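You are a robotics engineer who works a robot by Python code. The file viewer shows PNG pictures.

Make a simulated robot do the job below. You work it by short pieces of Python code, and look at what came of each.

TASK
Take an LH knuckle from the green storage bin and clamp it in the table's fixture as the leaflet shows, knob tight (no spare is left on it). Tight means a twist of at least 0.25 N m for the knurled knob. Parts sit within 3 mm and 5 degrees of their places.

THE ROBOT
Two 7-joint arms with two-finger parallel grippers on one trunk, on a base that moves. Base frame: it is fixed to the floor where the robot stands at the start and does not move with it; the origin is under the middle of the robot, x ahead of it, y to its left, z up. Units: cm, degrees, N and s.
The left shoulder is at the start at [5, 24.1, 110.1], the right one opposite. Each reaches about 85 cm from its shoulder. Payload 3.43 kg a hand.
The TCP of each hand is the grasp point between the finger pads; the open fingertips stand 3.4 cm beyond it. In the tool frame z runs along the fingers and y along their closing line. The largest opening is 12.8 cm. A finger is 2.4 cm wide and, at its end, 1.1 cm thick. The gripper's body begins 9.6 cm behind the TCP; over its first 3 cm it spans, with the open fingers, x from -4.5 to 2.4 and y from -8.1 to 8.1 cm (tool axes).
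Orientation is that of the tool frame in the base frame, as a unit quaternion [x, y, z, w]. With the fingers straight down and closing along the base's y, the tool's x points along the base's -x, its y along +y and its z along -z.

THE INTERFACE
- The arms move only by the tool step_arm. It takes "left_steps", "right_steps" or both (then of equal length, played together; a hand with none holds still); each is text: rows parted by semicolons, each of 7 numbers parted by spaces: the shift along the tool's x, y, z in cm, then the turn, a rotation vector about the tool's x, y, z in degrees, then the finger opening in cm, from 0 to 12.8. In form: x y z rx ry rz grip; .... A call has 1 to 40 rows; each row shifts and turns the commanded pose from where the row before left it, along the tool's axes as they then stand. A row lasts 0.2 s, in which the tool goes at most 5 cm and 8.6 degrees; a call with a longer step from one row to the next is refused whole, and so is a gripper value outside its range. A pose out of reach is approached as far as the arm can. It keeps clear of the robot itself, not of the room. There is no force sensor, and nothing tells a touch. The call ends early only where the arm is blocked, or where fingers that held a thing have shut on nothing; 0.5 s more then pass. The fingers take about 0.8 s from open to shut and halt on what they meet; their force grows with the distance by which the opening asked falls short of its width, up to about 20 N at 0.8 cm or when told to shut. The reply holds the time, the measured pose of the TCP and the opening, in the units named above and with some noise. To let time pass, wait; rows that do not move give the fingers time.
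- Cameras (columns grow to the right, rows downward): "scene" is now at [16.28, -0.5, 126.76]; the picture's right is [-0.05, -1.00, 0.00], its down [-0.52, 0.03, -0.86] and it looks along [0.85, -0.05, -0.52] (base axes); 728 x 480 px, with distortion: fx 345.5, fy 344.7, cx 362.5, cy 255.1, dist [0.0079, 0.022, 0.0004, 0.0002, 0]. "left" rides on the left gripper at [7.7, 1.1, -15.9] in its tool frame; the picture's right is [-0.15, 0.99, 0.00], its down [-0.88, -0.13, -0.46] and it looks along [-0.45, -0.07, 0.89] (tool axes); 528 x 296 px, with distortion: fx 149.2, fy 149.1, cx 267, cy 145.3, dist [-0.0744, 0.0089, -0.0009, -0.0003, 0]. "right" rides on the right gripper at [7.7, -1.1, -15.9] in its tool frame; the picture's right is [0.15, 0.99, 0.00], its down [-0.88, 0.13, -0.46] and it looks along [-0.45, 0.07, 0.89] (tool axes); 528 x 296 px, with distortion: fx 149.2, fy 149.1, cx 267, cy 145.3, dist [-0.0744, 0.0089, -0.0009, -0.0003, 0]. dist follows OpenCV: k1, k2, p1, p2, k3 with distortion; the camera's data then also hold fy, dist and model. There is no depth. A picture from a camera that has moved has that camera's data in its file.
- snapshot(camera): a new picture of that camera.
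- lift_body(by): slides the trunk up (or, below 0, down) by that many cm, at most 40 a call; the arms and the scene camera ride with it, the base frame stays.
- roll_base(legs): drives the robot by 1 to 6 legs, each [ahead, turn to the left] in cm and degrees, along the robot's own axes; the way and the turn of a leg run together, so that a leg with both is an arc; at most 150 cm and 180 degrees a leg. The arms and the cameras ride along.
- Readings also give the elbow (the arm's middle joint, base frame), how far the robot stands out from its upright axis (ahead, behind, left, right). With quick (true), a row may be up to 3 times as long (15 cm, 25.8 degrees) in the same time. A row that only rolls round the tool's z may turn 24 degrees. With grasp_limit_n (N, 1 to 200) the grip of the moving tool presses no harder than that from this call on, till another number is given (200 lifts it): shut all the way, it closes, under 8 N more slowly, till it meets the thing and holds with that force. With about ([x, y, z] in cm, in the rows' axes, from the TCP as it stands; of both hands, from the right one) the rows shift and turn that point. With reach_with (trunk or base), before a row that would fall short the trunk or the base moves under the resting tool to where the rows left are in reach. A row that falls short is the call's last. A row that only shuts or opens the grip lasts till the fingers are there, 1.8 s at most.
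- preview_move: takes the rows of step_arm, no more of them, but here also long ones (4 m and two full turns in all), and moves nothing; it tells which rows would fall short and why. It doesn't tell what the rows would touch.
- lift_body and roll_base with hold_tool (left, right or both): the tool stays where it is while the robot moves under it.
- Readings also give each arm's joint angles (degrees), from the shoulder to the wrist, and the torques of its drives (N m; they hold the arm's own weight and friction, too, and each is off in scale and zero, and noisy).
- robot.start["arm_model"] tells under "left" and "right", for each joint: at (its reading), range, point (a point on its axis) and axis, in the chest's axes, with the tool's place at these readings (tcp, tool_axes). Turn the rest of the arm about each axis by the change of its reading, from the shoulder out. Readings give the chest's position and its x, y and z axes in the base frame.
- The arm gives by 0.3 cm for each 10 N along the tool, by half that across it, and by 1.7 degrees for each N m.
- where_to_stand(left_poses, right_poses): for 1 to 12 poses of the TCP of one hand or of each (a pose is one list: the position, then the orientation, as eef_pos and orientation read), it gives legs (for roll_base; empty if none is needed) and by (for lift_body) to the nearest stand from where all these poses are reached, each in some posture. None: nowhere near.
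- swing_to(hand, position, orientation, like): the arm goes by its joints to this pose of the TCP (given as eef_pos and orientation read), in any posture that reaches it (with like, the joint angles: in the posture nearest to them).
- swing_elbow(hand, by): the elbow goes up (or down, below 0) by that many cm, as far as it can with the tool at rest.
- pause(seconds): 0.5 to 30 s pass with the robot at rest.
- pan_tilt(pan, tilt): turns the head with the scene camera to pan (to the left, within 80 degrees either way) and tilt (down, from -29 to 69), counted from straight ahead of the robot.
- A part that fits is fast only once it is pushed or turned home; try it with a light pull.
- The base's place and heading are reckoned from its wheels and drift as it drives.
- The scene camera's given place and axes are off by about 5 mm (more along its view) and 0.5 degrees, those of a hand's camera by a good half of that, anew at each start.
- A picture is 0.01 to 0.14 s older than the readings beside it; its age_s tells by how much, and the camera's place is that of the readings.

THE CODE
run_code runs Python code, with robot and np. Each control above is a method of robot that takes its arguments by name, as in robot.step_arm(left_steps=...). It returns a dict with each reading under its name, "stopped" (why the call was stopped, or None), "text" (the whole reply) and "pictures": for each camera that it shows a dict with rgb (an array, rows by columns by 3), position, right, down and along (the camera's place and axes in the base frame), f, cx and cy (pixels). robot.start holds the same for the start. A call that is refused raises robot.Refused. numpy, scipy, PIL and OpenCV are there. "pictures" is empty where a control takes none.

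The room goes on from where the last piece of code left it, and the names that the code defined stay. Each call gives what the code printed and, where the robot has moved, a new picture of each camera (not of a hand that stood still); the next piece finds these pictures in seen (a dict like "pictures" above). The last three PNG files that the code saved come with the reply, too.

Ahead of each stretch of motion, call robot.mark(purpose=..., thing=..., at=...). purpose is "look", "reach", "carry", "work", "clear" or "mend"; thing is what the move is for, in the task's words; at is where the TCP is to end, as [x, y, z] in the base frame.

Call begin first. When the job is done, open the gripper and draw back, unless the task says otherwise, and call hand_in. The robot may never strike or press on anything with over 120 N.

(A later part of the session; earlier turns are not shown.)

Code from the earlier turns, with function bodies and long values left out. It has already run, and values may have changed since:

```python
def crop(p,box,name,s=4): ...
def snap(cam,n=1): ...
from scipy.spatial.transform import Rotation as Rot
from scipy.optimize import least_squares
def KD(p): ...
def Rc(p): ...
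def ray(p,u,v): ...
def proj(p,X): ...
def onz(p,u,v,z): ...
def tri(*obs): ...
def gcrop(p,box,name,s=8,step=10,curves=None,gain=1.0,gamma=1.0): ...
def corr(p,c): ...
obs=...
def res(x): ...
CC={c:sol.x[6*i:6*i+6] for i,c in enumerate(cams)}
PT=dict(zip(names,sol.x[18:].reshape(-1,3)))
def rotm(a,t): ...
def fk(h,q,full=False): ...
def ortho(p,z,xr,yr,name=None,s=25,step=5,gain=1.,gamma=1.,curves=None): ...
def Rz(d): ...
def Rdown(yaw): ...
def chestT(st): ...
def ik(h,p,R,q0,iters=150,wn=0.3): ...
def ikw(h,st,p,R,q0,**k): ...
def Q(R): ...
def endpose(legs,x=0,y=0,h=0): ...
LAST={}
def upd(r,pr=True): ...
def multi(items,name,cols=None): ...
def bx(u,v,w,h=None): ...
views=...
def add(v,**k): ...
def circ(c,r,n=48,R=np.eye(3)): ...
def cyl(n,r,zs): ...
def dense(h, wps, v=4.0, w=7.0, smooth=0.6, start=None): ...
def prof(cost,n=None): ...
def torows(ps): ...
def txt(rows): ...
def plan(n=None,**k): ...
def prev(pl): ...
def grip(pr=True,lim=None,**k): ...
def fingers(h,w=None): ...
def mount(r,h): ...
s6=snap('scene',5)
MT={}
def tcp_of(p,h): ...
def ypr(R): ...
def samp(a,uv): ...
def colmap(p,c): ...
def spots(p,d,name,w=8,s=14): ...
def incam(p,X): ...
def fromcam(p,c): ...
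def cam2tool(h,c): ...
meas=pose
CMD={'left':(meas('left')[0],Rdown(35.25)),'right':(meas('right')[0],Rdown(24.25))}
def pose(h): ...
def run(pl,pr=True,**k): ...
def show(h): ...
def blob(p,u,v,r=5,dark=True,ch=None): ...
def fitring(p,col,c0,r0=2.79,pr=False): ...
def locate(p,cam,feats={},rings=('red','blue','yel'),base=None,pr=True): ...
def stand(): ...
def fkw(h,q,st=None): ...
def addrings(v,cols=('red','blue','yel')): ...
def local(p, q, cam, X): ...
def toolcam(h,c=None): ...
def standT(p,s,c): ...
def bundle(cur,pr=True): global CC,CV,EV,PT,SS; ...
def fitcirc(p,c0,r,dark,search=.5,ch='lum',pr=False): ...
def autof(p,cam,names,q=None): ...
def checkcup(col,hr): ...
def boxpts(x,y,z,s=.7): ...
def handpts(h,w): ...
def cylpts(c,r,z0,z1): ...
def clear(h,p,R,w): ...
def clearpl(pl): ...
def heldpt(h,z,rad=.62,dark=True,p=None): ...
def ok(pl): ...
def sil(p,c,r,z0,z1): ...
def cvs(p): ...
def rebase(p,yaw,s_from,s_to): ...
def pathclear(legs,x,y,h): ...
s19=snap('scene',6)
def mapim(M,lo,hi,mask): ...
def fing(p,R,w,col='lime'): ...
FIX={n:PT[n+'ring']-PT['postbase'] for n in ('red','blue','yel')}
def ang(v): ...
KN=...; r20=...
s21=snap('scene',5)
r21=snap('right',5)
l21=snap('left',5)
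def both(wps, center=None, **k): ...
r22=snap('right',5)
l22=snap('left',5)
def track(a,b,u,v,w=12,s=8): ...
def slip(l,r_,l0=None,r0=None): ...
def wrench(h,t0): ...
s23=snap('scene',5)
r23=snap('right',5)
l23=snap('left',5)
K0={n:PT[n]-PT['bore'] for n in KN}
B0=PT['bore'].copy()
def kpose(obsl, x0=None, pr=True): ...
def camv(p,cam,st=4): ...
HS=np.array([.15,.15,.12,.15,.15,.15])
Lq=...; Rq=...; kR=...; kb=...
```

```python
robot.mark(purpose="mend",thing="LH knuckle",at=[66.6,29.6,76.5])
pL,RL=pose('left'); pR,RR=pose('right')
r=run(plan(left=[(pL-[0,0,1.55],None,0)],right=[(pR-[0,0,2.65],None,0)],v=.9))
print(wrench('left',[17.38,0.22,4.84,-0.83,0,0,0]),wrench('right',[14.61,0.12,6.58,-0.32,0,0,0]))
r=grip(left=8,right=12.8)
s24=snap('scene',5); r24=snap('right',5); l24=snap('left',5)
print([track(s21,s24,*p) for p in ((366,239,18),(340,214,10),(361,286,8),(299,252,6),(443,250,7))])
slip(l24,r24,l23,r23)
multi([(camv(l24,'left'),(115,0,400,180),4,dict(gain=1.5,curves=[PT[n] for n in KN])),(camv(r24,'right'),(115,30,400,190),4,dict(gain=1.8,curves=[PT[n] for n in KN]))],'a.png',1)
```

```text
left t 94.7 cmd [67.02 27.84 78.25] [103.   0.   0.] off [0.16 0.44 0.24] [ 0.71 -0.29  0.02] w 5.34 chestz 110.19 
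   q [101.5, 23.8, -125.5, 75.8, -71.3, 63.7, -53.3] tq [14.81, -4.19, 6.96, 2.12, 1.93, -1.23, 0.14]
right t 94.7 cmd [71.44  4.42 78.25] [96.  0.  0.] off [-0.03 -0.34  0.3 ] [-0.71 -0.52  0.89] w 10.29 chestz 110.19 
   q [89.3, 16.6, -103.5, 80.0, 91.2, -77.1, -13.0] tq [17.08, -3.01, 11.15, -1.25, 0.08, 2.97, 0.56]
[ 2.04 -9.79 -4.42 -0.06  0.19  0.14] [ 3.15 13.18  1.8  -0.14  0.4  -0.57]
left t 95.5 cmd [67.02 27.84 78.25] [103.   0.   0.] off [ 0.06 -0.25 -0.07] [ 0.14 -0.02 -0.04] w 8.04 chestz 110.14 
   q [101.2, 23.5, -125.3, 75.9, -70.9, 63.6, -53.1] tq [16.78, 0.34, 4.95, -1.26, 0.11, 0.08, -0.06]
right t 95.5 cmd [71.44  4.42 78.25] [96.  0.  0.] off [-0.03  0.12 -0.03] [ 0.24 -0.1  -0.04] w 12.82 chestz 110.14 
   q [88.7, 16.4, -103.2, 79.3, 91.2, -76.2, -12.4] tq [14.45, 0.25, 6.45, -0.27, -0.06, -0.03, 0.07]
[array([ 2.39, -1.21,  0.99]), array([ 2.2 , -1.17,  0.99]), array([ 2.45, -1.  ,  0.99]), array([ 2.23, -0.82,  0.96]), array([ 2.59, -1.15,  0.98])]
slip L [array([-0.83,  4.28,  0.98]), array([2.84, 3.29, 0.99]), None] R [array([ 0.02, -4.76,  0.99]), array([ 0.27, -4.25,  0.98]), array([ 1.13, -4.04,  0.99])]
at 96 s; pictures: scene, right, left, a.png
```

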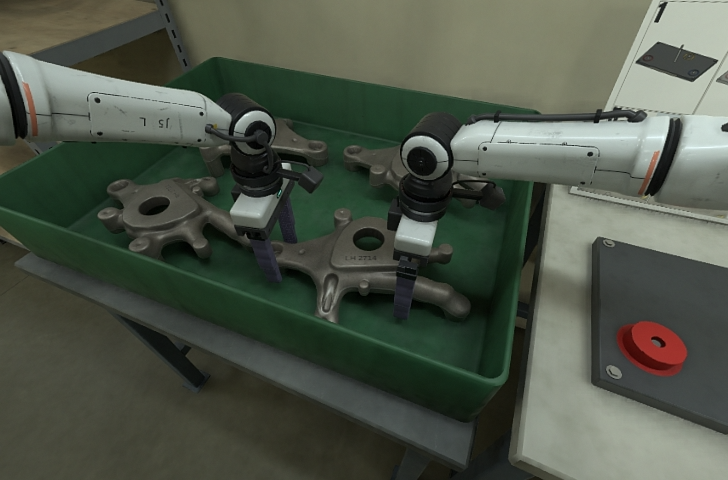

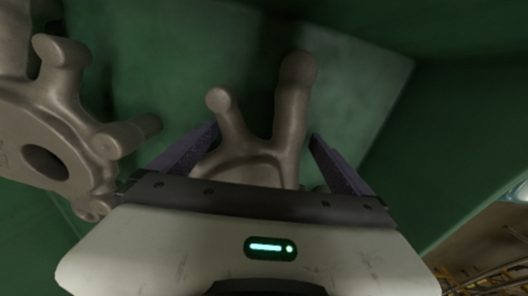

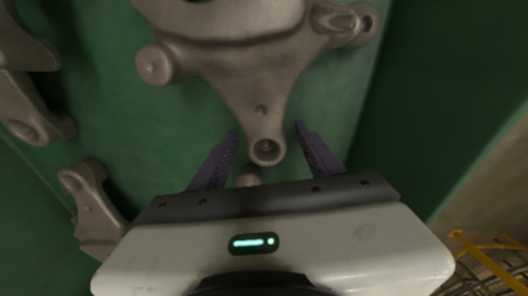

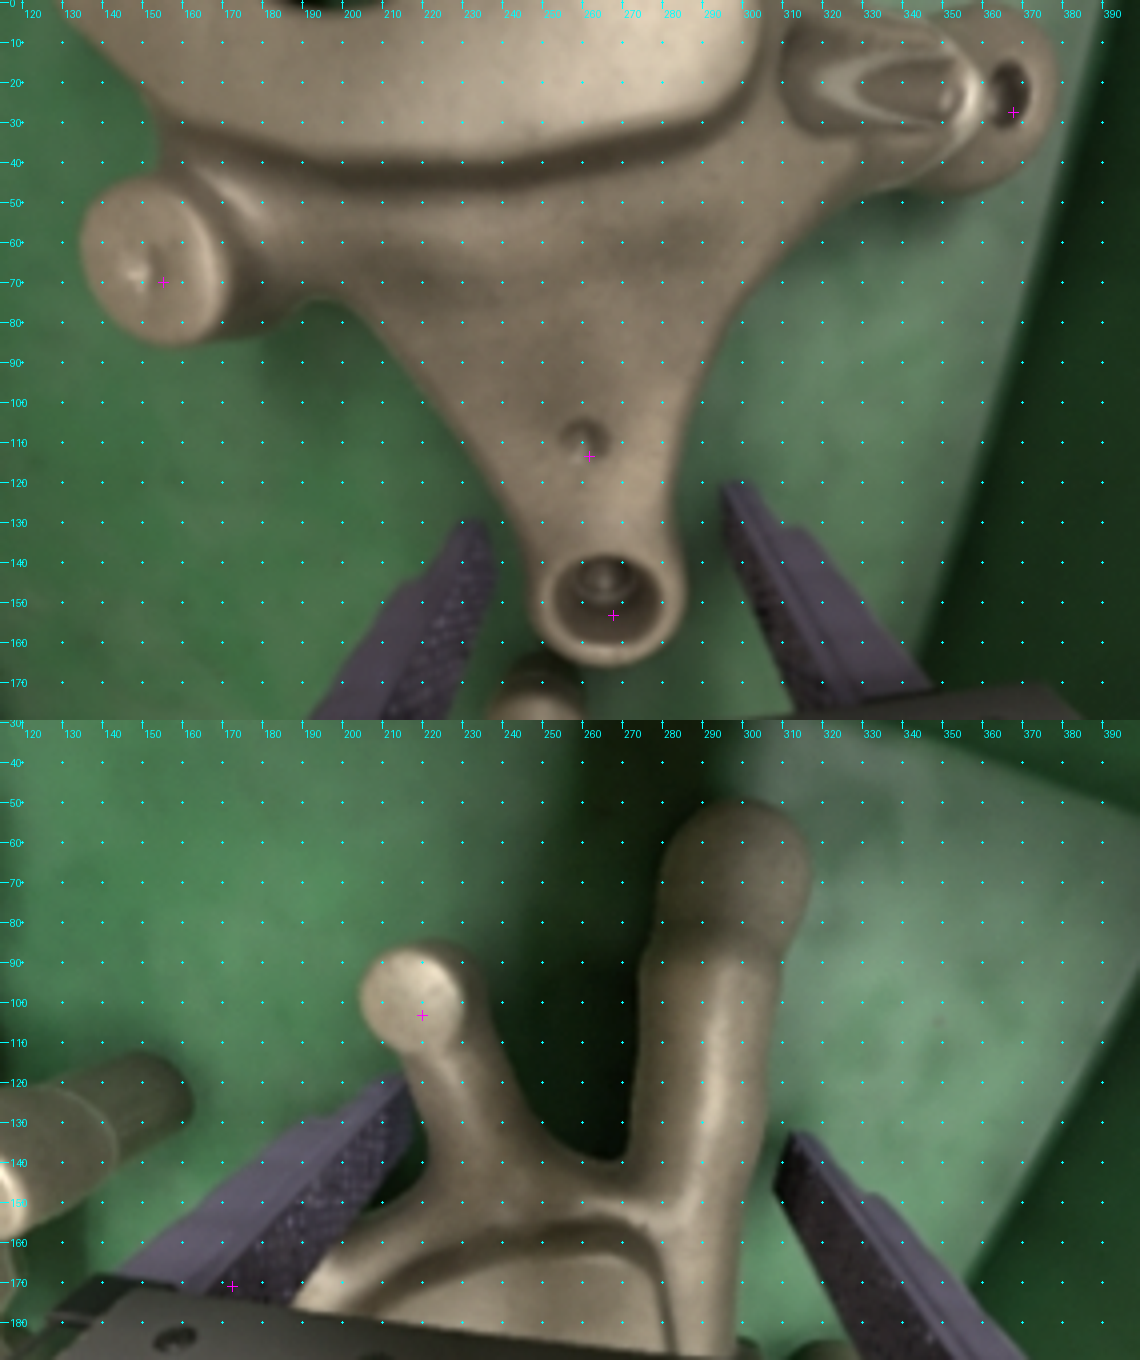

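```python
ql=dict(toolcam('left'),rgb=l24['rgb']); qr=dict(toolcam('right'),rgb=r24['rgb'])
ring=onz(ql,266.0,149.3,1.15); b3=onz(qr,*fitcirc(qr,onz(qr,217.8,100.5,-1.4),1.15,False),-1.4)
e1,e2=onz(qr,308.7,100,1.1),onz(qr,305.5,122,.9); print(ring,b3,e1,e2)
t=(e1-e2)[:2]; t/=np.linalg.norm(t); n=np.array([-t[1],t[0]]); dist=(e1[:2]-b3[:2])@n; print(ang(t),dist)
cen=b3[:2]+n*(dist-1.3)/2; print(cen,dist+1.3)
pL,RL=pose('left'); pR,RR=pose('right')
gL=pL+RL@(ring-[.2,0,-.6]); gR=pR+RR@np.r_[cen,.55]; RR2=RR@Rz(ang(t)); print(gL,gR,ypr(RR2))
pl=plan(left=[(gL,None,7.5)],right=[(gR,RR2,12.8)],v=1.6)
if ok(pl):
    r=run(pl)
    r25=snap('right',5); l25=snap('left',5); T0={h:np.array(LAST[h+'_joint torques']) for h in CMD}
    ql=dict(toolcam('left'),rgb=l25['rgb']); qr=dict(toolcam('right'),rgb=r25['rgb'])
    multi([(ql,(205,90,325,190),6,dict(gain=2,curves=fing([0,0,1.7],np.eye(3),5.3)+[circ([0,0,-.6],1.6)])),(qr,(185,85,335,190),5,dict(gain=2,curves=fing([0,0,0.3],np.eye(3),dist+1.3)+[circ([0,-(dist-1.3)/2,-1.95],1.15)]))],'a.png')
```

```text
[-1.396 -0.178  1.15 ] [ 4.508 -5.034 -1.4  ] [5.54  4.147 1.1  ] [3.086 4.392 0.9  ]
-5.692182350658393 9.238591038509805
[ 4.901 -1.084] 10.538591038509805
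[66.837 29.437 76.5  ] [73.029 -0.341 77.7  ] [101.692   0.      0.   ]
rows [6, 6] every row is in reach
left t 97.1 cmd [66.84 29.44 76.5 ] [103.   0.   0.] off [ 0.1  -0.01 -0.01] [-0.07  0.05 -0.07] w 7.65 chestz 110.15 
   q [99.0, 24.8, -125.6, 74.0, -71.5, 62.5, -55.7] tq [17.77, -0.14, 4.7, -0.75, 0.08, 0.01, 0.03]
right t 97.1 cmd [73.03 -0.34 77.7 ] [101.7   0.    0. ] off [-0.    0.17  0.01] [-0.19 -0.08 -0.05] w 12.82 chestz 110.15 
   q [88.3, 24.1, -103.4, 84.1, 89.9, -76.0, -20.9] tq [14.33, -0.59, 6.09, -0.49, -0.16, -0.12, 0.08]
at 97 s; pictures: scene, right, left, a.png
```

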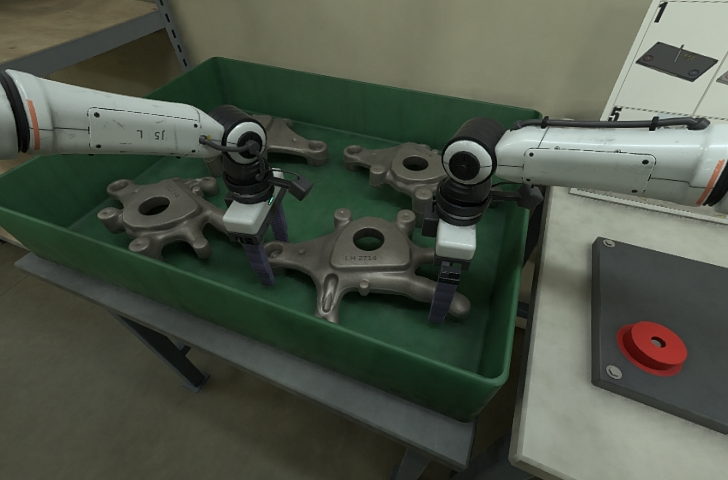

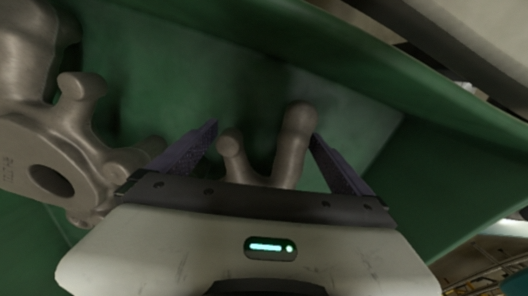

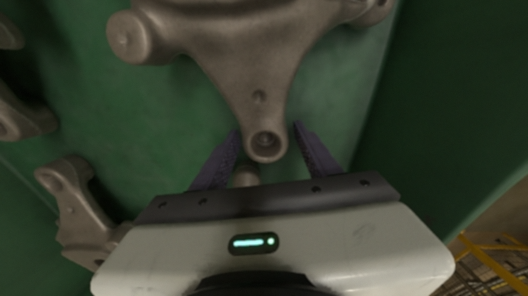

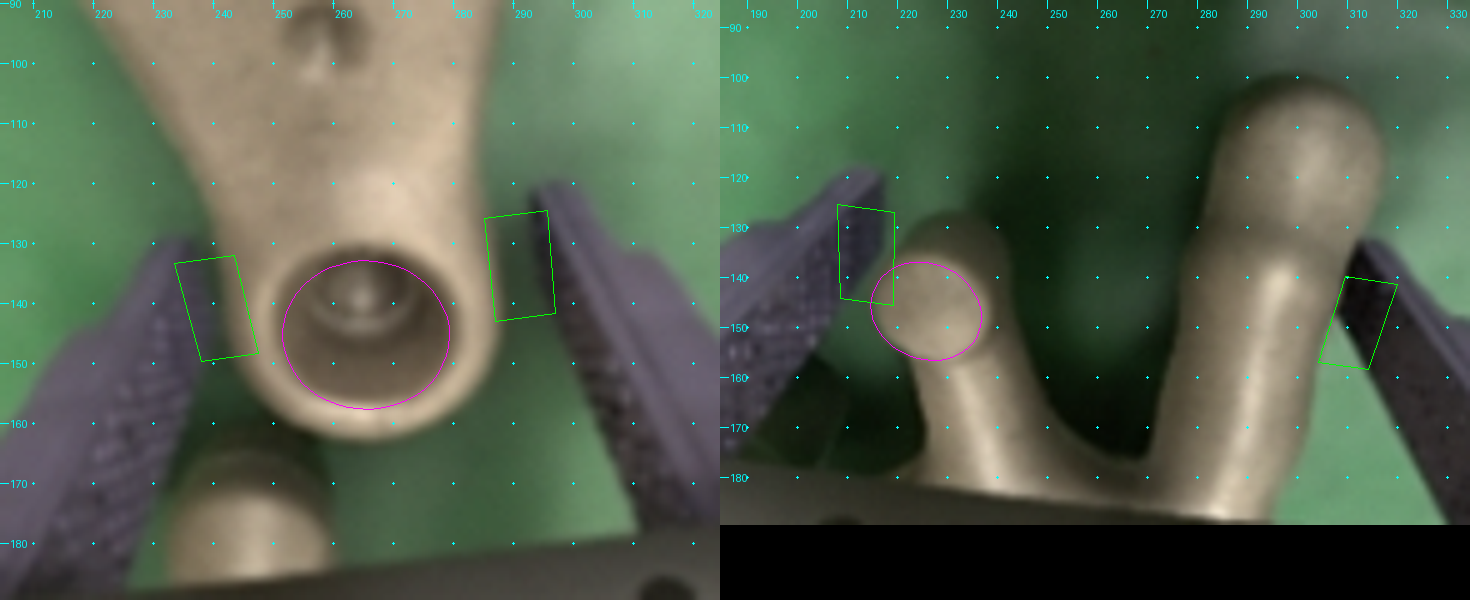

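```python
r=grip(left=0,right=0)
s26=snap('scene',5); r26=snap('right',5); l26=snap('left',5); M26={h:meas(h) for h in CMD}
print(wrench('left',T0['left']),wrench('right',T0['right']))
def slip(l,r_,l0,r0):
    print('slip L',[track(l0,l,*p) for p in ((265,144,14),(258,97,9),(128,36,22))],'R',[track(r0,r_,*p) for p in ((228,144,14),(300,116,18),(265,168,8))])
robot.mark(purpose="carry",thing="LH knuckle",at=[68.5,-54.5,93.6])
r=run(both([([0,0,3],[0,0,0])],v=1))
s27=snap('scene',5); r27=snap('right',5); l27=snap('left',5); slip(l27,r27,l26,r26)
print(wrench('left',T0['left']),wrench('right',T0['right']))
multi([(l26,(100,0,390,180),2,dict(gain=1.4,step=20)),(l27,(100,0,390,180),2,dict(gain=1.4,step=20)),(r26,(130,30,420,210),2,dict(gain=1.4,step=20)),(r27,(130,30,420,210),2,dict(gain=1.4,step=20))],'a.png',2)
```

```text
left t 98.3 cmd [66.84 29.44 76.5 ] [103.   0.   0.] off [ 0.1  -0.04  0.02] [-0.04 -0.07 -0.07] w 5.3 chestz 110.15 
   q [99.0, 24.8, -125.6, 74.1, -71.6, 62.4, -55.6] tq [17.39, -0.25, 4.83, -0.81, 0.08, 0.12, 0.01]
right t 98.3 cmd [73.03 -0.34 77.7 ] [101.7   0.    0. ] off [-0.21  0.15  0.04] [-0.29  0.26  0.02] w 11.1 chestz 110.15 
   q [88.2, 24.1, -103.5, 84.2, 90.0, -76.1, -20.9] tq [14.71, -0.03, 6.96, -1.45, -0.79, 0.66, -0.01]
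[ 1.48 -0.17 -0.29  0.05  0.45 -0.02] [ 3.33  1.09 -0.64  0.43  0.06  0.09]
left t 99.9 cmd [66.84 29.44 79.5 ] [103.   0.   0.] off [ 0.23  0.11 -0.18] [ 0.4  -0.81 -0.21] w 5.34 chestz 110.12 
   q [102.6, 26.2, -124.8, 77.1, -71.8, 64.4, -54.5] tq [24.59, -0.07, 8.22, -1.83, 0.47, 0.46, 0.0]
right t 99.9 cmd [73.03 -0.34 80.7 ] [101.7   0.    0. ] off [ 0.05  0.13 -0.19] [-0.41  0.94 -0.01] w 10.81 chestz 110.12 
   q [91.3, 24.7, -102.4, 84.9, 93.1, -78.7, -21.4] tq [21.08, -0.71, 11.34, -1.33, -1.5, 0.81, 0.32]
slip L [array([-0.09, -1.51,  0.97]), array([ 0.22, -1.69,  0.99]), array([ 5.38, -1.12,  0.97])] R [None, array([-2.75, -3.92,  0.96]), None]
[-0.17  0.04 14.74 -0.27  0.61 -0.03] [ 0.75  2.09 12.88  0.22 -1.4  -0.24]
at 100 s; pictures: scene, right, left, a.png
```

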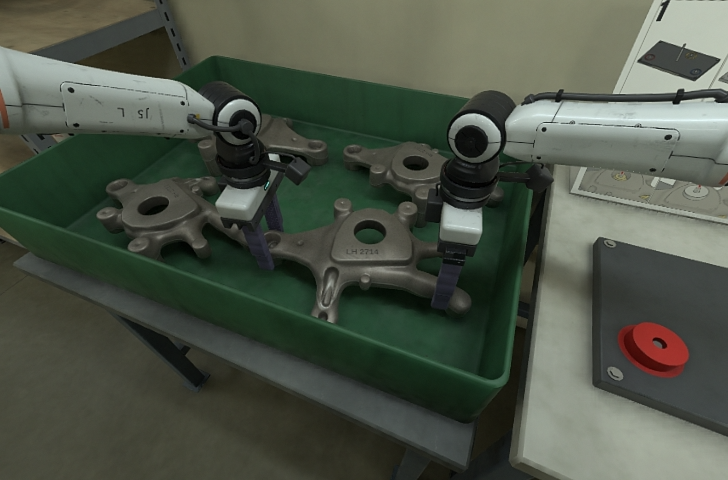

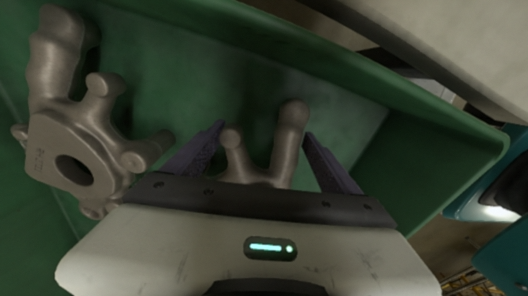

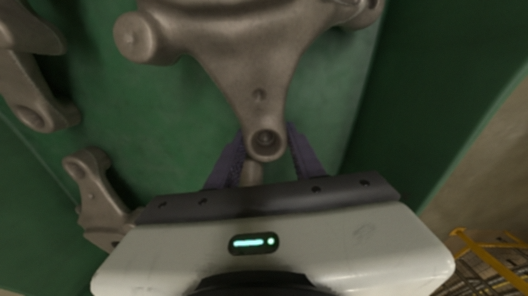

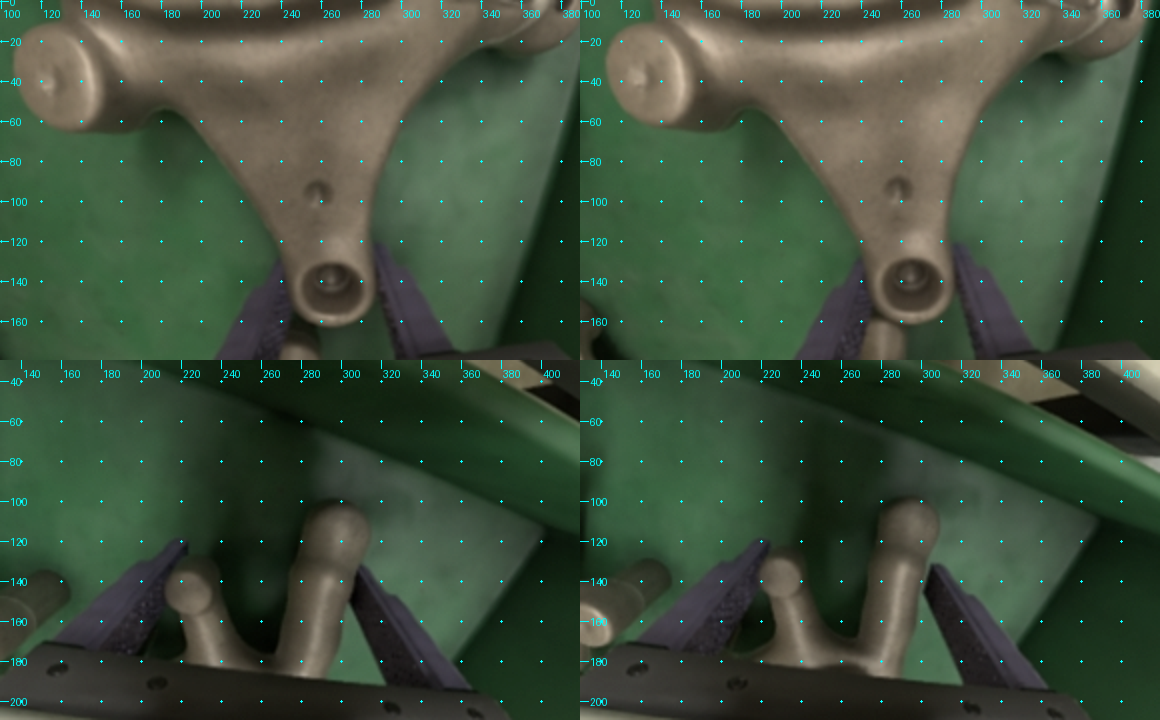

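```python
gcrop(s27,(290,185,480,335),'a.png',7,gain=1.8)
ql=dict(toolcam('left'),rgb=l27['rgb']); 
multi([(dict(toolcam('right'),rgb=p['rgb']),(195,90,325,190),6,dict(gain=2.2,curves=c)) for p,c in ((r26,[]),(r27,[]),(r26,fing([0,0,3.4],np.eye(3),11.1)+fing([0,0,0],np.eye(3),11.1,'red')),(r27,fing([0,0,3.4],np.eye(3),10.81)+fing([0,0,0],np.eye(3),10.81,'red')))],'b.png',2)
print([track(s26,s27,*p,s=16) for p in ((368,238,18),(342,213,10),(363,285,8),(301,251,6),(405,215,8),(458,308,8))])
print([track(s19,s27,*p) for p in ((612,373,10),(608,244,8),(415,164,14),(155,206,14))])
q=dict(toolcam('right'),rgb=r27['rgb']); print(fitcirc(q,onz(q,230.5,138,0),1.15,False,pr=True))
q=dict(toolcam('right'),rgb=r26['rgb']); print(fitcirc(q,onz(q,226,145,-1.9),1.15,False,pr=True))
for p in (l26,l27):
    q=dict(toolcam('left'),rgb=p['rgb']); print(fitcirc(q,[.2,0,-.6],1.7,True,pr=True))
```

```text
[array([ 1.42, -7.37,  0.95]), array([ 0.51, -9.33,  0.97]), array([ 0.89, -5.3 ,  0.99]), array([-1.6 , -8.78,  0.92]), array([ 2.31, -7.63,  0.96]), array([ 1.55, -3.01,  0.99])]
[array([2.05, 0.9 , 0.99]), array([ 2.14, -0.39,  0.98]), array([ 0.22, -1.11,  1.  ]), array([-1.05, -0.71,  0.99])]
36 [-0.116  0.047  0.412] 0.24370247857277283
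(np.float64(229.47991845032894), np.float64(138.7115962207059))
35 [ 0.068 -0.055  0.47 ] 0.2511268985293154
(np.float64(223.37080709313997), np.float64(146.49415673389657))
36 [0.058 0.08  0.251] 0.32833300587127884
(np.float64(265.7706405462735), np.float64(144.57631823725697))
36 [ 0.001 -0.109  0.221] 0.21515061435167804
(np.float64(265.6559305404938), np.float64(142.80738313569427))
at 100 s; pictures: a.png, b.png
```

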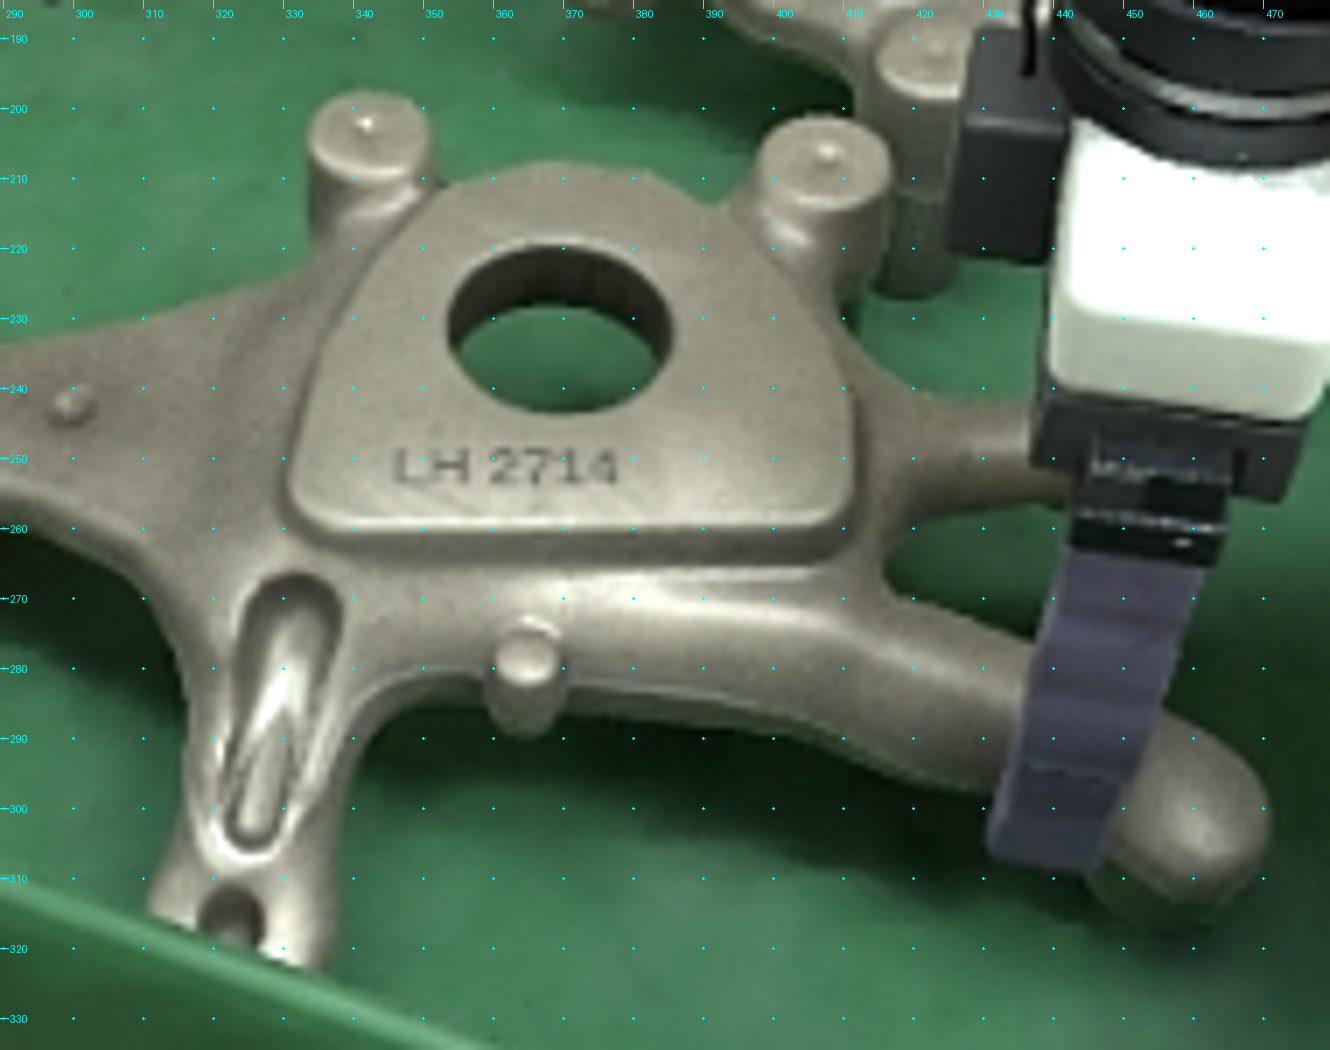

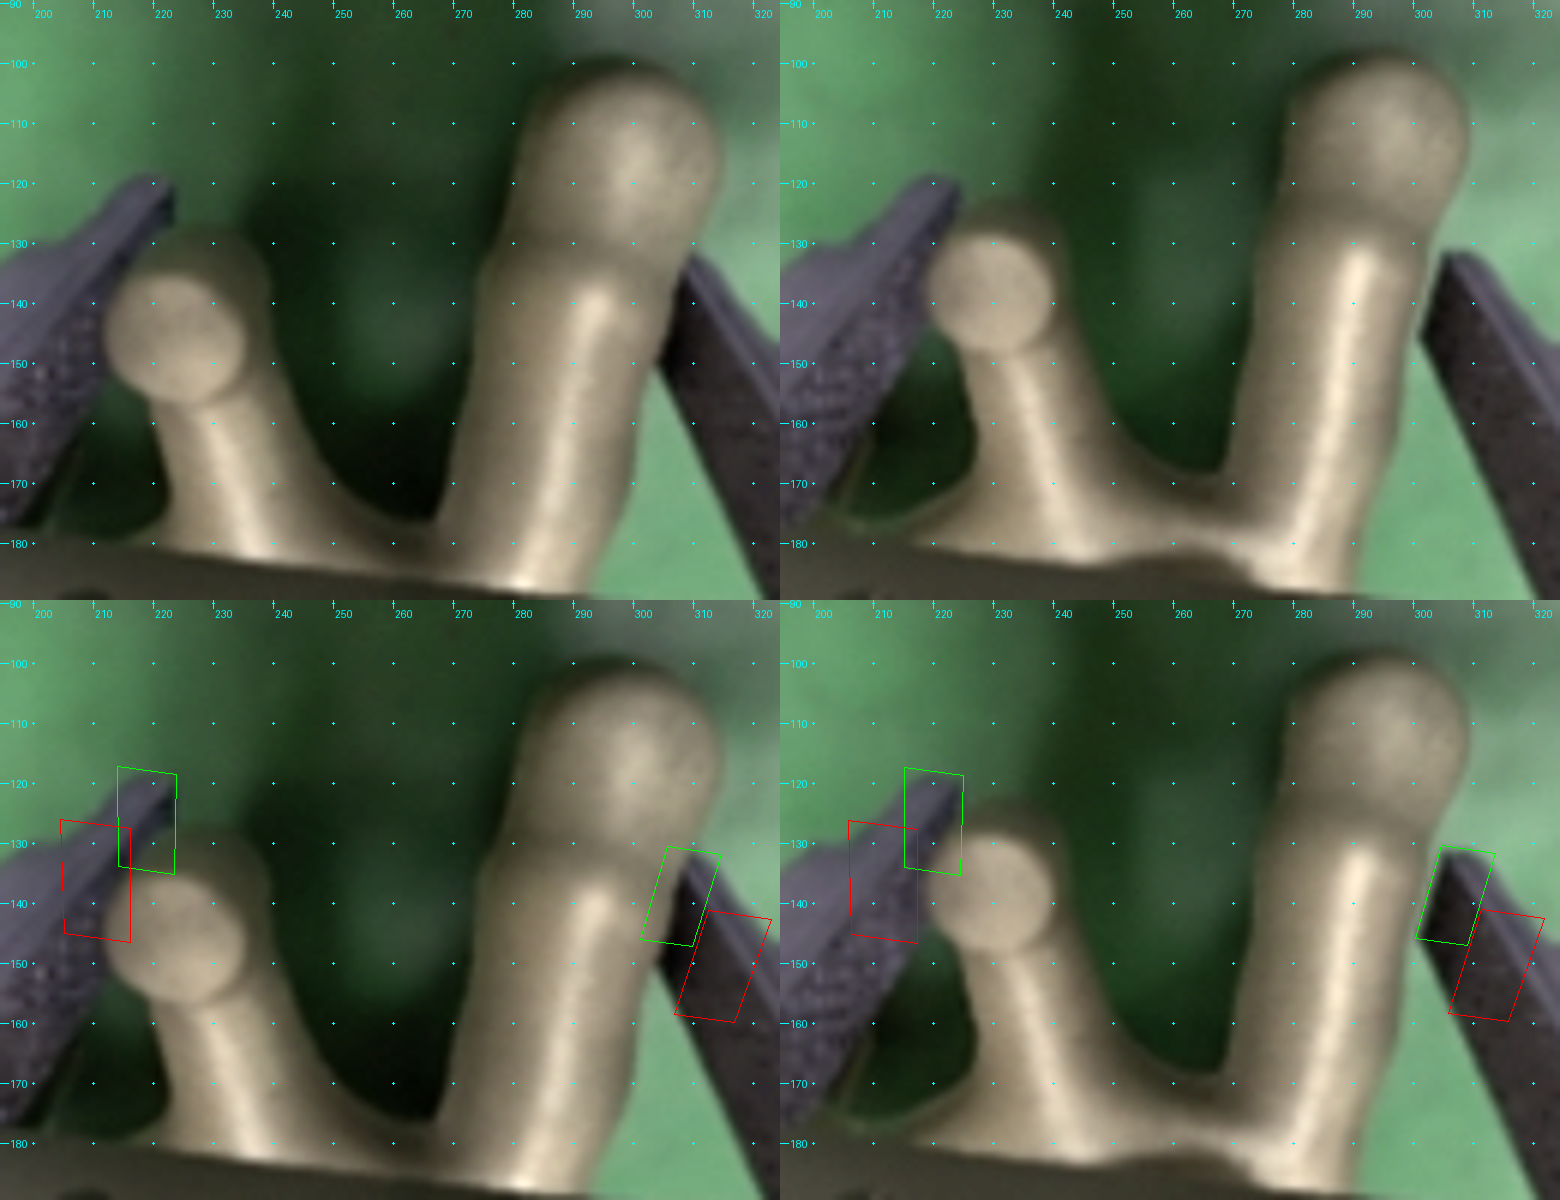

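```python
def tq(n=6):
    out={h:[] for h in CMD}
    for h in CMD: out[h].append(LAST[h+'_joint torques'])
    return out
robot.mark(purpose="mend",thing="LH knuckle",at=[73.0,-0.3,78.7])
pL,RL=pose('left'); pR,RR=pose('right')
r=run(plan(left=[(pL-[0,0,2.6],None,0)],right=[(pR-[0,0,1.15],None,0)],v=.9))
print(wrench('left',T0['left']),wrench('right',T0['right']))
r28=snap('right',5); l28=snap('left',5); s28=snap('scene',4)
def slip(l,r_,l0,r0,rp=((229,139,13),(296,112,16),(263,168,8))):
    print('slip L',[track(l0,l,*p,s=10) for p in ((265,144,14),(258,97,9),(132,36,22))],'R',[track(r0,r_,*p,s=12) for p in rp])
slip(l28,r28,l27,r27)
print([track(s26,s28,*p,s=16) for p in ((368,238,18),(342,213,10),(363,285,8),(301,251,6),(405,215,8),(458,308,8))])
r=run(both([([0,0,-.85],[0,0,0])],v=.4))
print(wrench('left',T0['left']),wrench('right',T0['right']))
r29=snap('right',5); l29=snap('left',5); slip(l29,r29,l28,r28)
```

```text
left t 101.3 cmd [66.84 29.44 76.9 ] [103.   0.   0.] off [0.07 0.24 0.52] [-0.    0.45 -0.09] w 5.28 chestz 110.22 
   q [99.7, 24.5, -125.8, 73.3, -70.5, 63.5, -56.6] tq [20.01, -3.34, 8.56, -1.33, 0.71, -1.77, 0.19]
right t 101.3 cmd [73.03 -0.34 79.55] [101.7   0.    0. ] off [0.13 0.41 1.22] [0.33 0.05 0.91] w 10.67 chestz 110.22 
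   q [91.0, 24.8, -102.1, 85.0, 92.2, -78.0, -22.1] tq [8.5, -0.37, 2.86, -1.18, 0.0, -0.19, 0.24]
[10.5  -5.23  1.35  0.02  1.03  0.16] [  3.03   2.38 -11.52  -0.57   0.88  -0.15]
slip L [array([ 0.06, -2.4 ,  0.96]), array([-0.02, -0.22,  0.98]), array([2.55, 2.85, 0.98])] R [array([ 2.54, -3.59,  0.97]), array([ 0.83, -1.4 ,  0.99]), array([ 0.6 , -5.22,  0.99])]
[array([-0.79,  0.01,  1.  ]), array([-0.65,  0.09,  0.99]), array([-0.7 , -0.17,  1.  ]), array([-0.41, -0.05,  0.96]), array([-1.  ,  0.01,  0.99]), array([-1.14, -0.32,  0.99])]
left t 102.5 cmd [66.84 29.44 76.05] [103.   0.   0.] off [0.02 0.25 1.24] [-0.08  0.28 -0.07] w 5.28 chestz 110.19 
   q [99.4, 24.6, -125.6, 73.0, -70.5, 63.5, -56.8] tq [13.55, -3.11, 5.52, -0.43, 0.67, -2.17, 0.13]
right t 102.5 cmd [73.03 -0.34 78.7 ] [101.7   0.    0. ] off [0.19 0.39 2.04] [0.62 0.06 0.88] w 10.71 chestz 110.19 
   q [90.6, 24.7, -102.0, 84.6, 92.0, -77.8, -22.4] tq [4.49, -1.17, 0.28, -0.8, -0.19, 0.32, 0.28]
[ 11.42  -4.33 -12.13  -0.32   0.88   0.1 ] [  2.12   3.84 -21.56  -0.42   0.39  -0.19]
slip L [array([-0.  ,  0.04,  1.  ]), array([0.07, 0.11, 1.  ]), array([ 0.37, -0.19,  1.  ])] R [array([-0.32,  0.69,  0.99]), array([0.14, 0.17, 1.  ]), array([0.08, 0.64, 0.99])]
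at 103 s; pictures: scene, left
```

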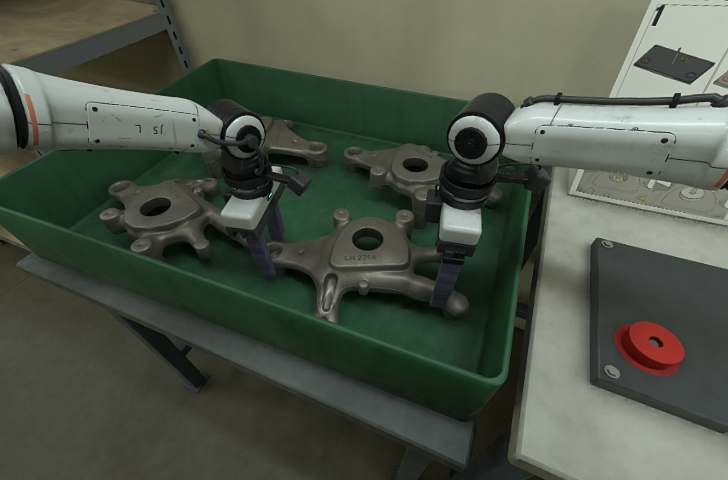

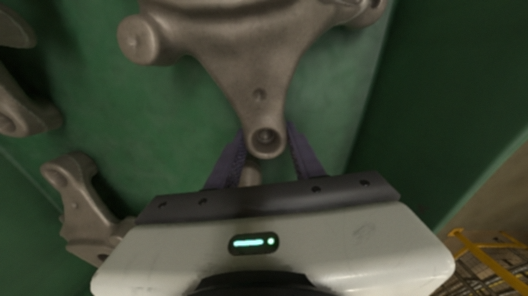

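```python
pL,RL=pose('left'); pR,RR=pose('right')
r=run(plan(right=[(pR+[0,0,1.9],None,0)],v=1)); r=grip(right=12.8)
show('left'); print(wrench('left',T0['left']))
for k in range(2):
    pL,RL=pose('left'); r=run(plan(left=[(pL-[0,0,.55],None,0)],v=.3))
    print(wrench('left',T0['left'])); l30=snap('left',5); sl=[track(l29,l30,*p,s=10) for p in ((265,144,14),(258,97,9),(132,36,22))]; print(sl)
    if sl[0][1]>1: break
```

```text
right t 103.8 cmd [73.03 -0.34 80.6 ] [101.7   0.    0. ] off [0.04 0.15 0.38] [0.14 0.71 0.76] w 10.5 chestz 110.18 
   q [91.0, 25.0, -101.6, 85.0, 92.6, -78.9, -22.3] tq [16.69, -0.65, 8.65, -0.24, 0.26, -0.3, 0.32]
right t 104.7 cmd [73.03 -0.34 80.6 ] [101.7   0.    0. ] off [-0.09  0.07  0.15] [-0.17 -0.08 -0.1 ] w 12.81 chestz 110.2 
   q [90.8, 24.8, -101.9, 85.5, 91.7, -78.7, -20.5] tq [14.46, 0.29, 6.49, -0.46, -0.14, 0.05, 0.07]
left t 104.7 cmd [66.84 29.44 76.05] [103.   0.   0.] off [0.33 0.09 1.21] [-0.12 -0.07 -0.41] w 5.34 chestz 110.2 
   q [99.5, 24.6, -125.5, 73.4, -70.8, 63.0, -56.8] tq [14.15, -1.64, 4.39, -0.38, 0.51, -1.17, 0.37]
[ 5.5  -2.79 -9.2  -0.06  0.3   0.34]
left t 105.8 cmd [66.84 29.44 75.5 ] [103.   0.   0.] off [0.31 0.1  1.73] [-0.16 -0.3  -0.11] w 5.3 chestz 110.27 
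   q [99.4, 24.6, -125.5, 73.4, -70.9, 62.8, -56.5] tq [9.79, -3.04, 3.21, -0.06, 0.32, -1.96, 0.28]
[ 11.94  -4.18 -19.88   0.13   1.01   0.25]
[array([0.15, 0.71, 0.99]), array([0.83, 0.43, 0.98]), array([ 1.  , -1.49,  1.  ])]
left t 106.9 cmd [66.84 29.44 74.95] [103.   0.   0.] off [ 0.38 -0.    1.84] [-0.25 -0.24  0.06] w 5.31 chestz 110.26 
   q [98.8, 24.4, -125.5, 73.0, -71.0, 62.4, -56.4] tq [8.37, -2.11, 2.07, 0.21, 0.34, -1.06, 0.11]
[ 10.44  -2.38 -20.64  -0.11   1.53   0.07]
[array([0.17, 3.45, 0.98]), array([0.91, 2.1 , 1.  ]), array([-3.21, -2.05,  0.99])]
at 107 s; pictures: scene, right, left
```

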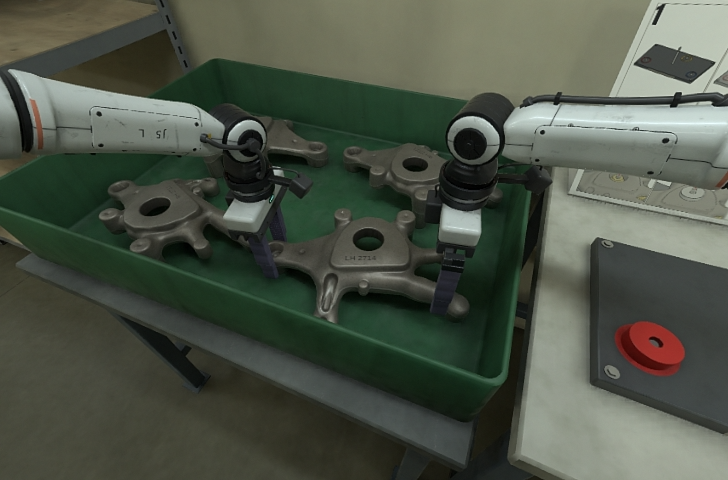

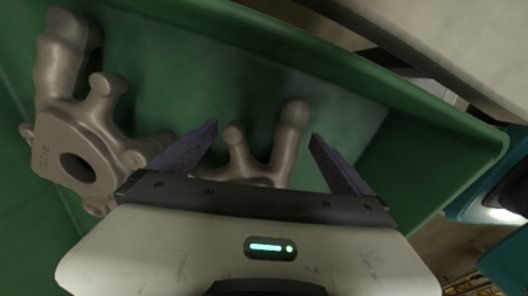

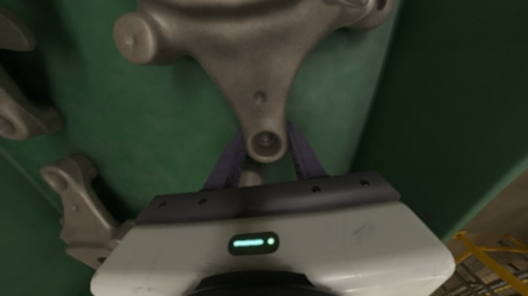

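```python
stB=stand(); print(stB)
def Jw(h,q,st=stB):
    c,Rb=chestT(st); P,T,pts,axs=fk(h,q,True); P=c+Rb@P; pts=c+pts@Rb.T; axs=axs@Rb.T
    return np.r_[np.cross(axs,P-pts).T/100,axs.T],P
tl1=np.mean([[17.38,0.22,4.84,-0.83,0,-.11,.02],[16.78,0.34,4.95,-1.26,0.11,0.08,-0.06]],0); tr1=np.mean([[14.61,0.12,6.58,-0.32,-.07,.03,.06],[14.45,0.25,6.45,-0.27,-0.06,-0.03,0.07]],0)
tl2=np.mean([[17.77,-0.14,4.7,-0.75,0.08,0.01,0.03],[17.39,-0.25,4.83,-0.81,0.08,0.0,0.01]],0); tr2=np.mean([[14.33,-0.59,6.09,-0.49,-0.16,-0.12,0.08],[14.46,0.29,6.49,-0.46,-0.14,0.05,0.07]],0)
data=[([102.3,23.7,-125.4,75.9,-70.5,65.0,-53.2],np.mean([[22.52,-2.47,9.69,0.0,1.51,-0.68,0.06],[22.66,-3.06,9.94,-0.44,1.54,-0.52,0.1]],0)-tl1,[90.0,16.7,-101.2,79.6,92.7,-80.2,-13.7],np.mean([[23.45,-1.49,14.6,-1.05,-0.15,1.82,0.59],[23.36,-1.68,14.57,-1.33,-0.06,1.68,0.57]],0)-tr1),
([102.6,26.2,-124.8,77.1,-71.8,64.4,-54.5],np.array([24.59,-0.07,8.22,-1.83,0.47,0.46,0.0])-tl2,[91.3,24.7,-102.4,84.9,93.1,-78.7,-21.4],np.array([21.08,-0.71,11.34,-1.33,-1.5,0.81,0.32])-tr2)]
sg=np.array([.6,.5,.3,.3,.08,.08,.04])
def solve2(ql,tl,qr,tr,st=stB):
    JL,PL=Jw('left',ql,st); JR,PR=Jw('right',qr,st)
    def parts(x):
        W,cx,cy=x[:3]; wl=x[3:]; F=np.array([0,0,W]); c=np.array([cx,cy,PL[2]+1])
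        fr=F-wl[:3]; mr=np.cross(c-PR,F)/100-wl[3:]-np.cross(PL-PR,wl[:3])/100; return wl,np.r_[fr,mr]
    def res(x):
        wl,wr=parts(x); return np.r_[(JL.T@wl-tl)/sg,(JR.T@wr-tr)/sg]
    s=least_squares(res,np.r_[28,(PL+PR)[:2]/2,0,0,14,0,0,0]); print('W,com',s.x[:3],np.sqrt(np.diag(np.linalg.inv(s.jac.T@s.jac))),'\n L',PL,parts(s.x)[0],'\n R',PR,parts(s.x)[1],'\n',s.fun.round(1))
for d in data: solve2(*d)
```

```text
(22.08, -7.85, np.float64(20.658646400473284), 110.26)
W,com [30.646 70.475 13.539] [1.171 0.402 0.629 0.244 0.629 0.837 0.178 0.097 0.039] 
 L [66.825 28.064 79.333] [-0.498 -6.993 12.012 -0.046 -0.044  0.098] 
 R [71.137  4.008 80.622] [ 0.498  6.993 18.635  0.167 -0.277 -0.519] 
 [-0.7  0.9  0.8  0.3 -0.2  0.1 -0.   1.2 -0.1 -0.9  0.8  0.2  0.2  0.2]
W,com [27.672 72.896 16.915] [1.165 0.491 0.801 0.223 0.613 0.833 0.175 0.095 0.04 ] 
 L [66.724 29.302 79.714] [-0.625 -0.833 14.854 -0.042  0.495 -0.003] 
 R [72.802 -0.34  80.89 ] [ 0.625  0.833 12.818  0.424 -1.431 -0.233] 
 [-0.6 -0.5  0.8  0.7 -0.2  0.1  0.3  1.4  1.4 -1.  -0.1  0.2  0.2 -0.3]
at 107 s; pictures: none, as the robot has not moved
```

```python
pL,RL=pose('left')
r=run(plan(left=[(pL+[0,0,1.8],None,0)],v=1),pr=False); r=grip(left=8)
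s31=snap('scene',5); r31=snap('right',5); l31=snap('left',5)
S31=locate(s31,'scene',autof(s31,'scene','sFL sBL',q=dict(CV['s19'],rgb=s31['rgb'])),rings=(),base=CV['s19'])
print([track(s19,s31,*p) for p in ((612,373,10),(608,244,8),(415,164,14),(155,206,14))])
ds={}
for n,w in (('bore',18),('boss2',10),('nub',8),('pimple',6),('boss1',9)):
    u,v=[o for o in obs[n] if o[0]=='s19'][0][1:3]; t=track(s19,s31,int(u),int(v),w); ds[n]=(u+t[0],v+t[1]); print(n,t)
Lq=camv(l31,'left'); Rq=camv(r31,'right')
dl=dict(ringend=fitcirc(Lq,PT['ringend']+[.3,-.3,0],1.72,True,search=.8)); dr=dict(boss3=fitcirc(Rq,PT['boss3']+[.3,-.3,0],1.19,False,search=.8))
kb,kR,(Lq,Rq)=kpose([(dict(CV['s19'],rgb=s31['rgb']),ds,None),(Lq,dl,HS),(Rq,dr,HS)])
def boxl(p,R,lo,hi):
    c=np.array([[x,y,z] for x in (lo[0],hi[0]) for y in (lo[1],hi[1]) for z in (lo[2],hi[2])])
    return p+c[[0,1,3,2,0,4,5,1,5,7,3,7,6,2,6,4]]@R.T
def cambox(h,p,R): return boxl(p+R@MT[h][0],R@MT[h][1],(-2.2,-2.2,-2.6),(2.2,2.2,0))
pR,RR=meas('right'); pL,RL=meas('left')
gcrop(S31,(200,100,570,330),'a.png',4,gain=1.6,curves=[cambox('right',pR,RR),cambox('left',pL,RL),boxl(pR,RR,(-2.4,-8.1,-17),(2.4,8.1,-9.6))],step=0)
Rv=CV['r19']; print('right rim',[tri((CV['s19'],*a),(Rv,*b)) for a,b in (((499,383),(325,71)),((541,112),(28,13)))])
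print([onz(Rq,*uv,85.7) for uv in ((300,38),(400,85),(480,125))],[onz(Rv,*uv,85.7) for uv in ((200,42),(260,55))])
gcrop(Rq,(200,0,528,200),'b.png',4,gain=1.8,curves=[np.array([[x,y,85.7] for x in np.arange(55,80,1.)]) for y in (-9.6,-10.4)])
```

```text
left t 109.0 cmd [66.84 29.44 76.75] [103.   0.   0.] off [ 0.17 -0.13  0.07] [ 0.   -0.07  0.11] w 7.98 chestz 110.18 
   q [99.3, 24.8, -125.6, 74.2, -71.5, 62.5, -55.3] tq [16.77, 0.52, 4.51, -0.64, -0.02, -0.1, 0.01]
['sFL', 'sBL']
scene corr [-0.083  0.042 -0.049  0.109  0.066  0.028] res [[-0.1, 0.1], [0.0, -0.2]]
[array([-0.27,  0.18,  0.99]), array([-0.18,  0.05,  1.  ]), array([-0.12,  0.05,  1.  ]), array([0.08, 0.21, 0.99])]
bore [ 2.41 -0.73  0.98]
boss2 [ 2.29 -0.59  0.98]
nub [ 2.26 -0.59  0.98]
pimple [ 2.26 -0.96  0.86]
boss1 [ 1.86 -0.76  0.97]
pose [72.699 12.996 81.084 -0.162 -0.325 -0.173] sd [0.093 0.051 0.126 0.408 0.451 0.216] 
res [-1.  -0.2 -0.7 -1.6  0.1 -0.1  0.5  0.6  1.   1.2  0.1 -0.1 -0.2 -0.   0.3 -0.4  0.   0.1  0.1  0.  -0.7 -0.1 -0.1  0.  -0.2 -0. ]
right rim [(array([ 54.158, -10.053,  86.283]), [[-1.4, -0.7], [0.4, -0.7]]), (array([114.135,  -8.537,  87.61 ]), [[-0.3, -0.1], [0.0, -0.4]])]
[array([74.224, -9.909, 85.7  ]), array([ 66.581, -10.126,  85.7  ]), array([ 57.257, -10.574,  85.7  ])] [array([81.139, -9.689, 85.7  ]), array([68.539, -9.764, 85.7  ])]
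at 109 s; pictures: scene, left, a.png, b.png
```

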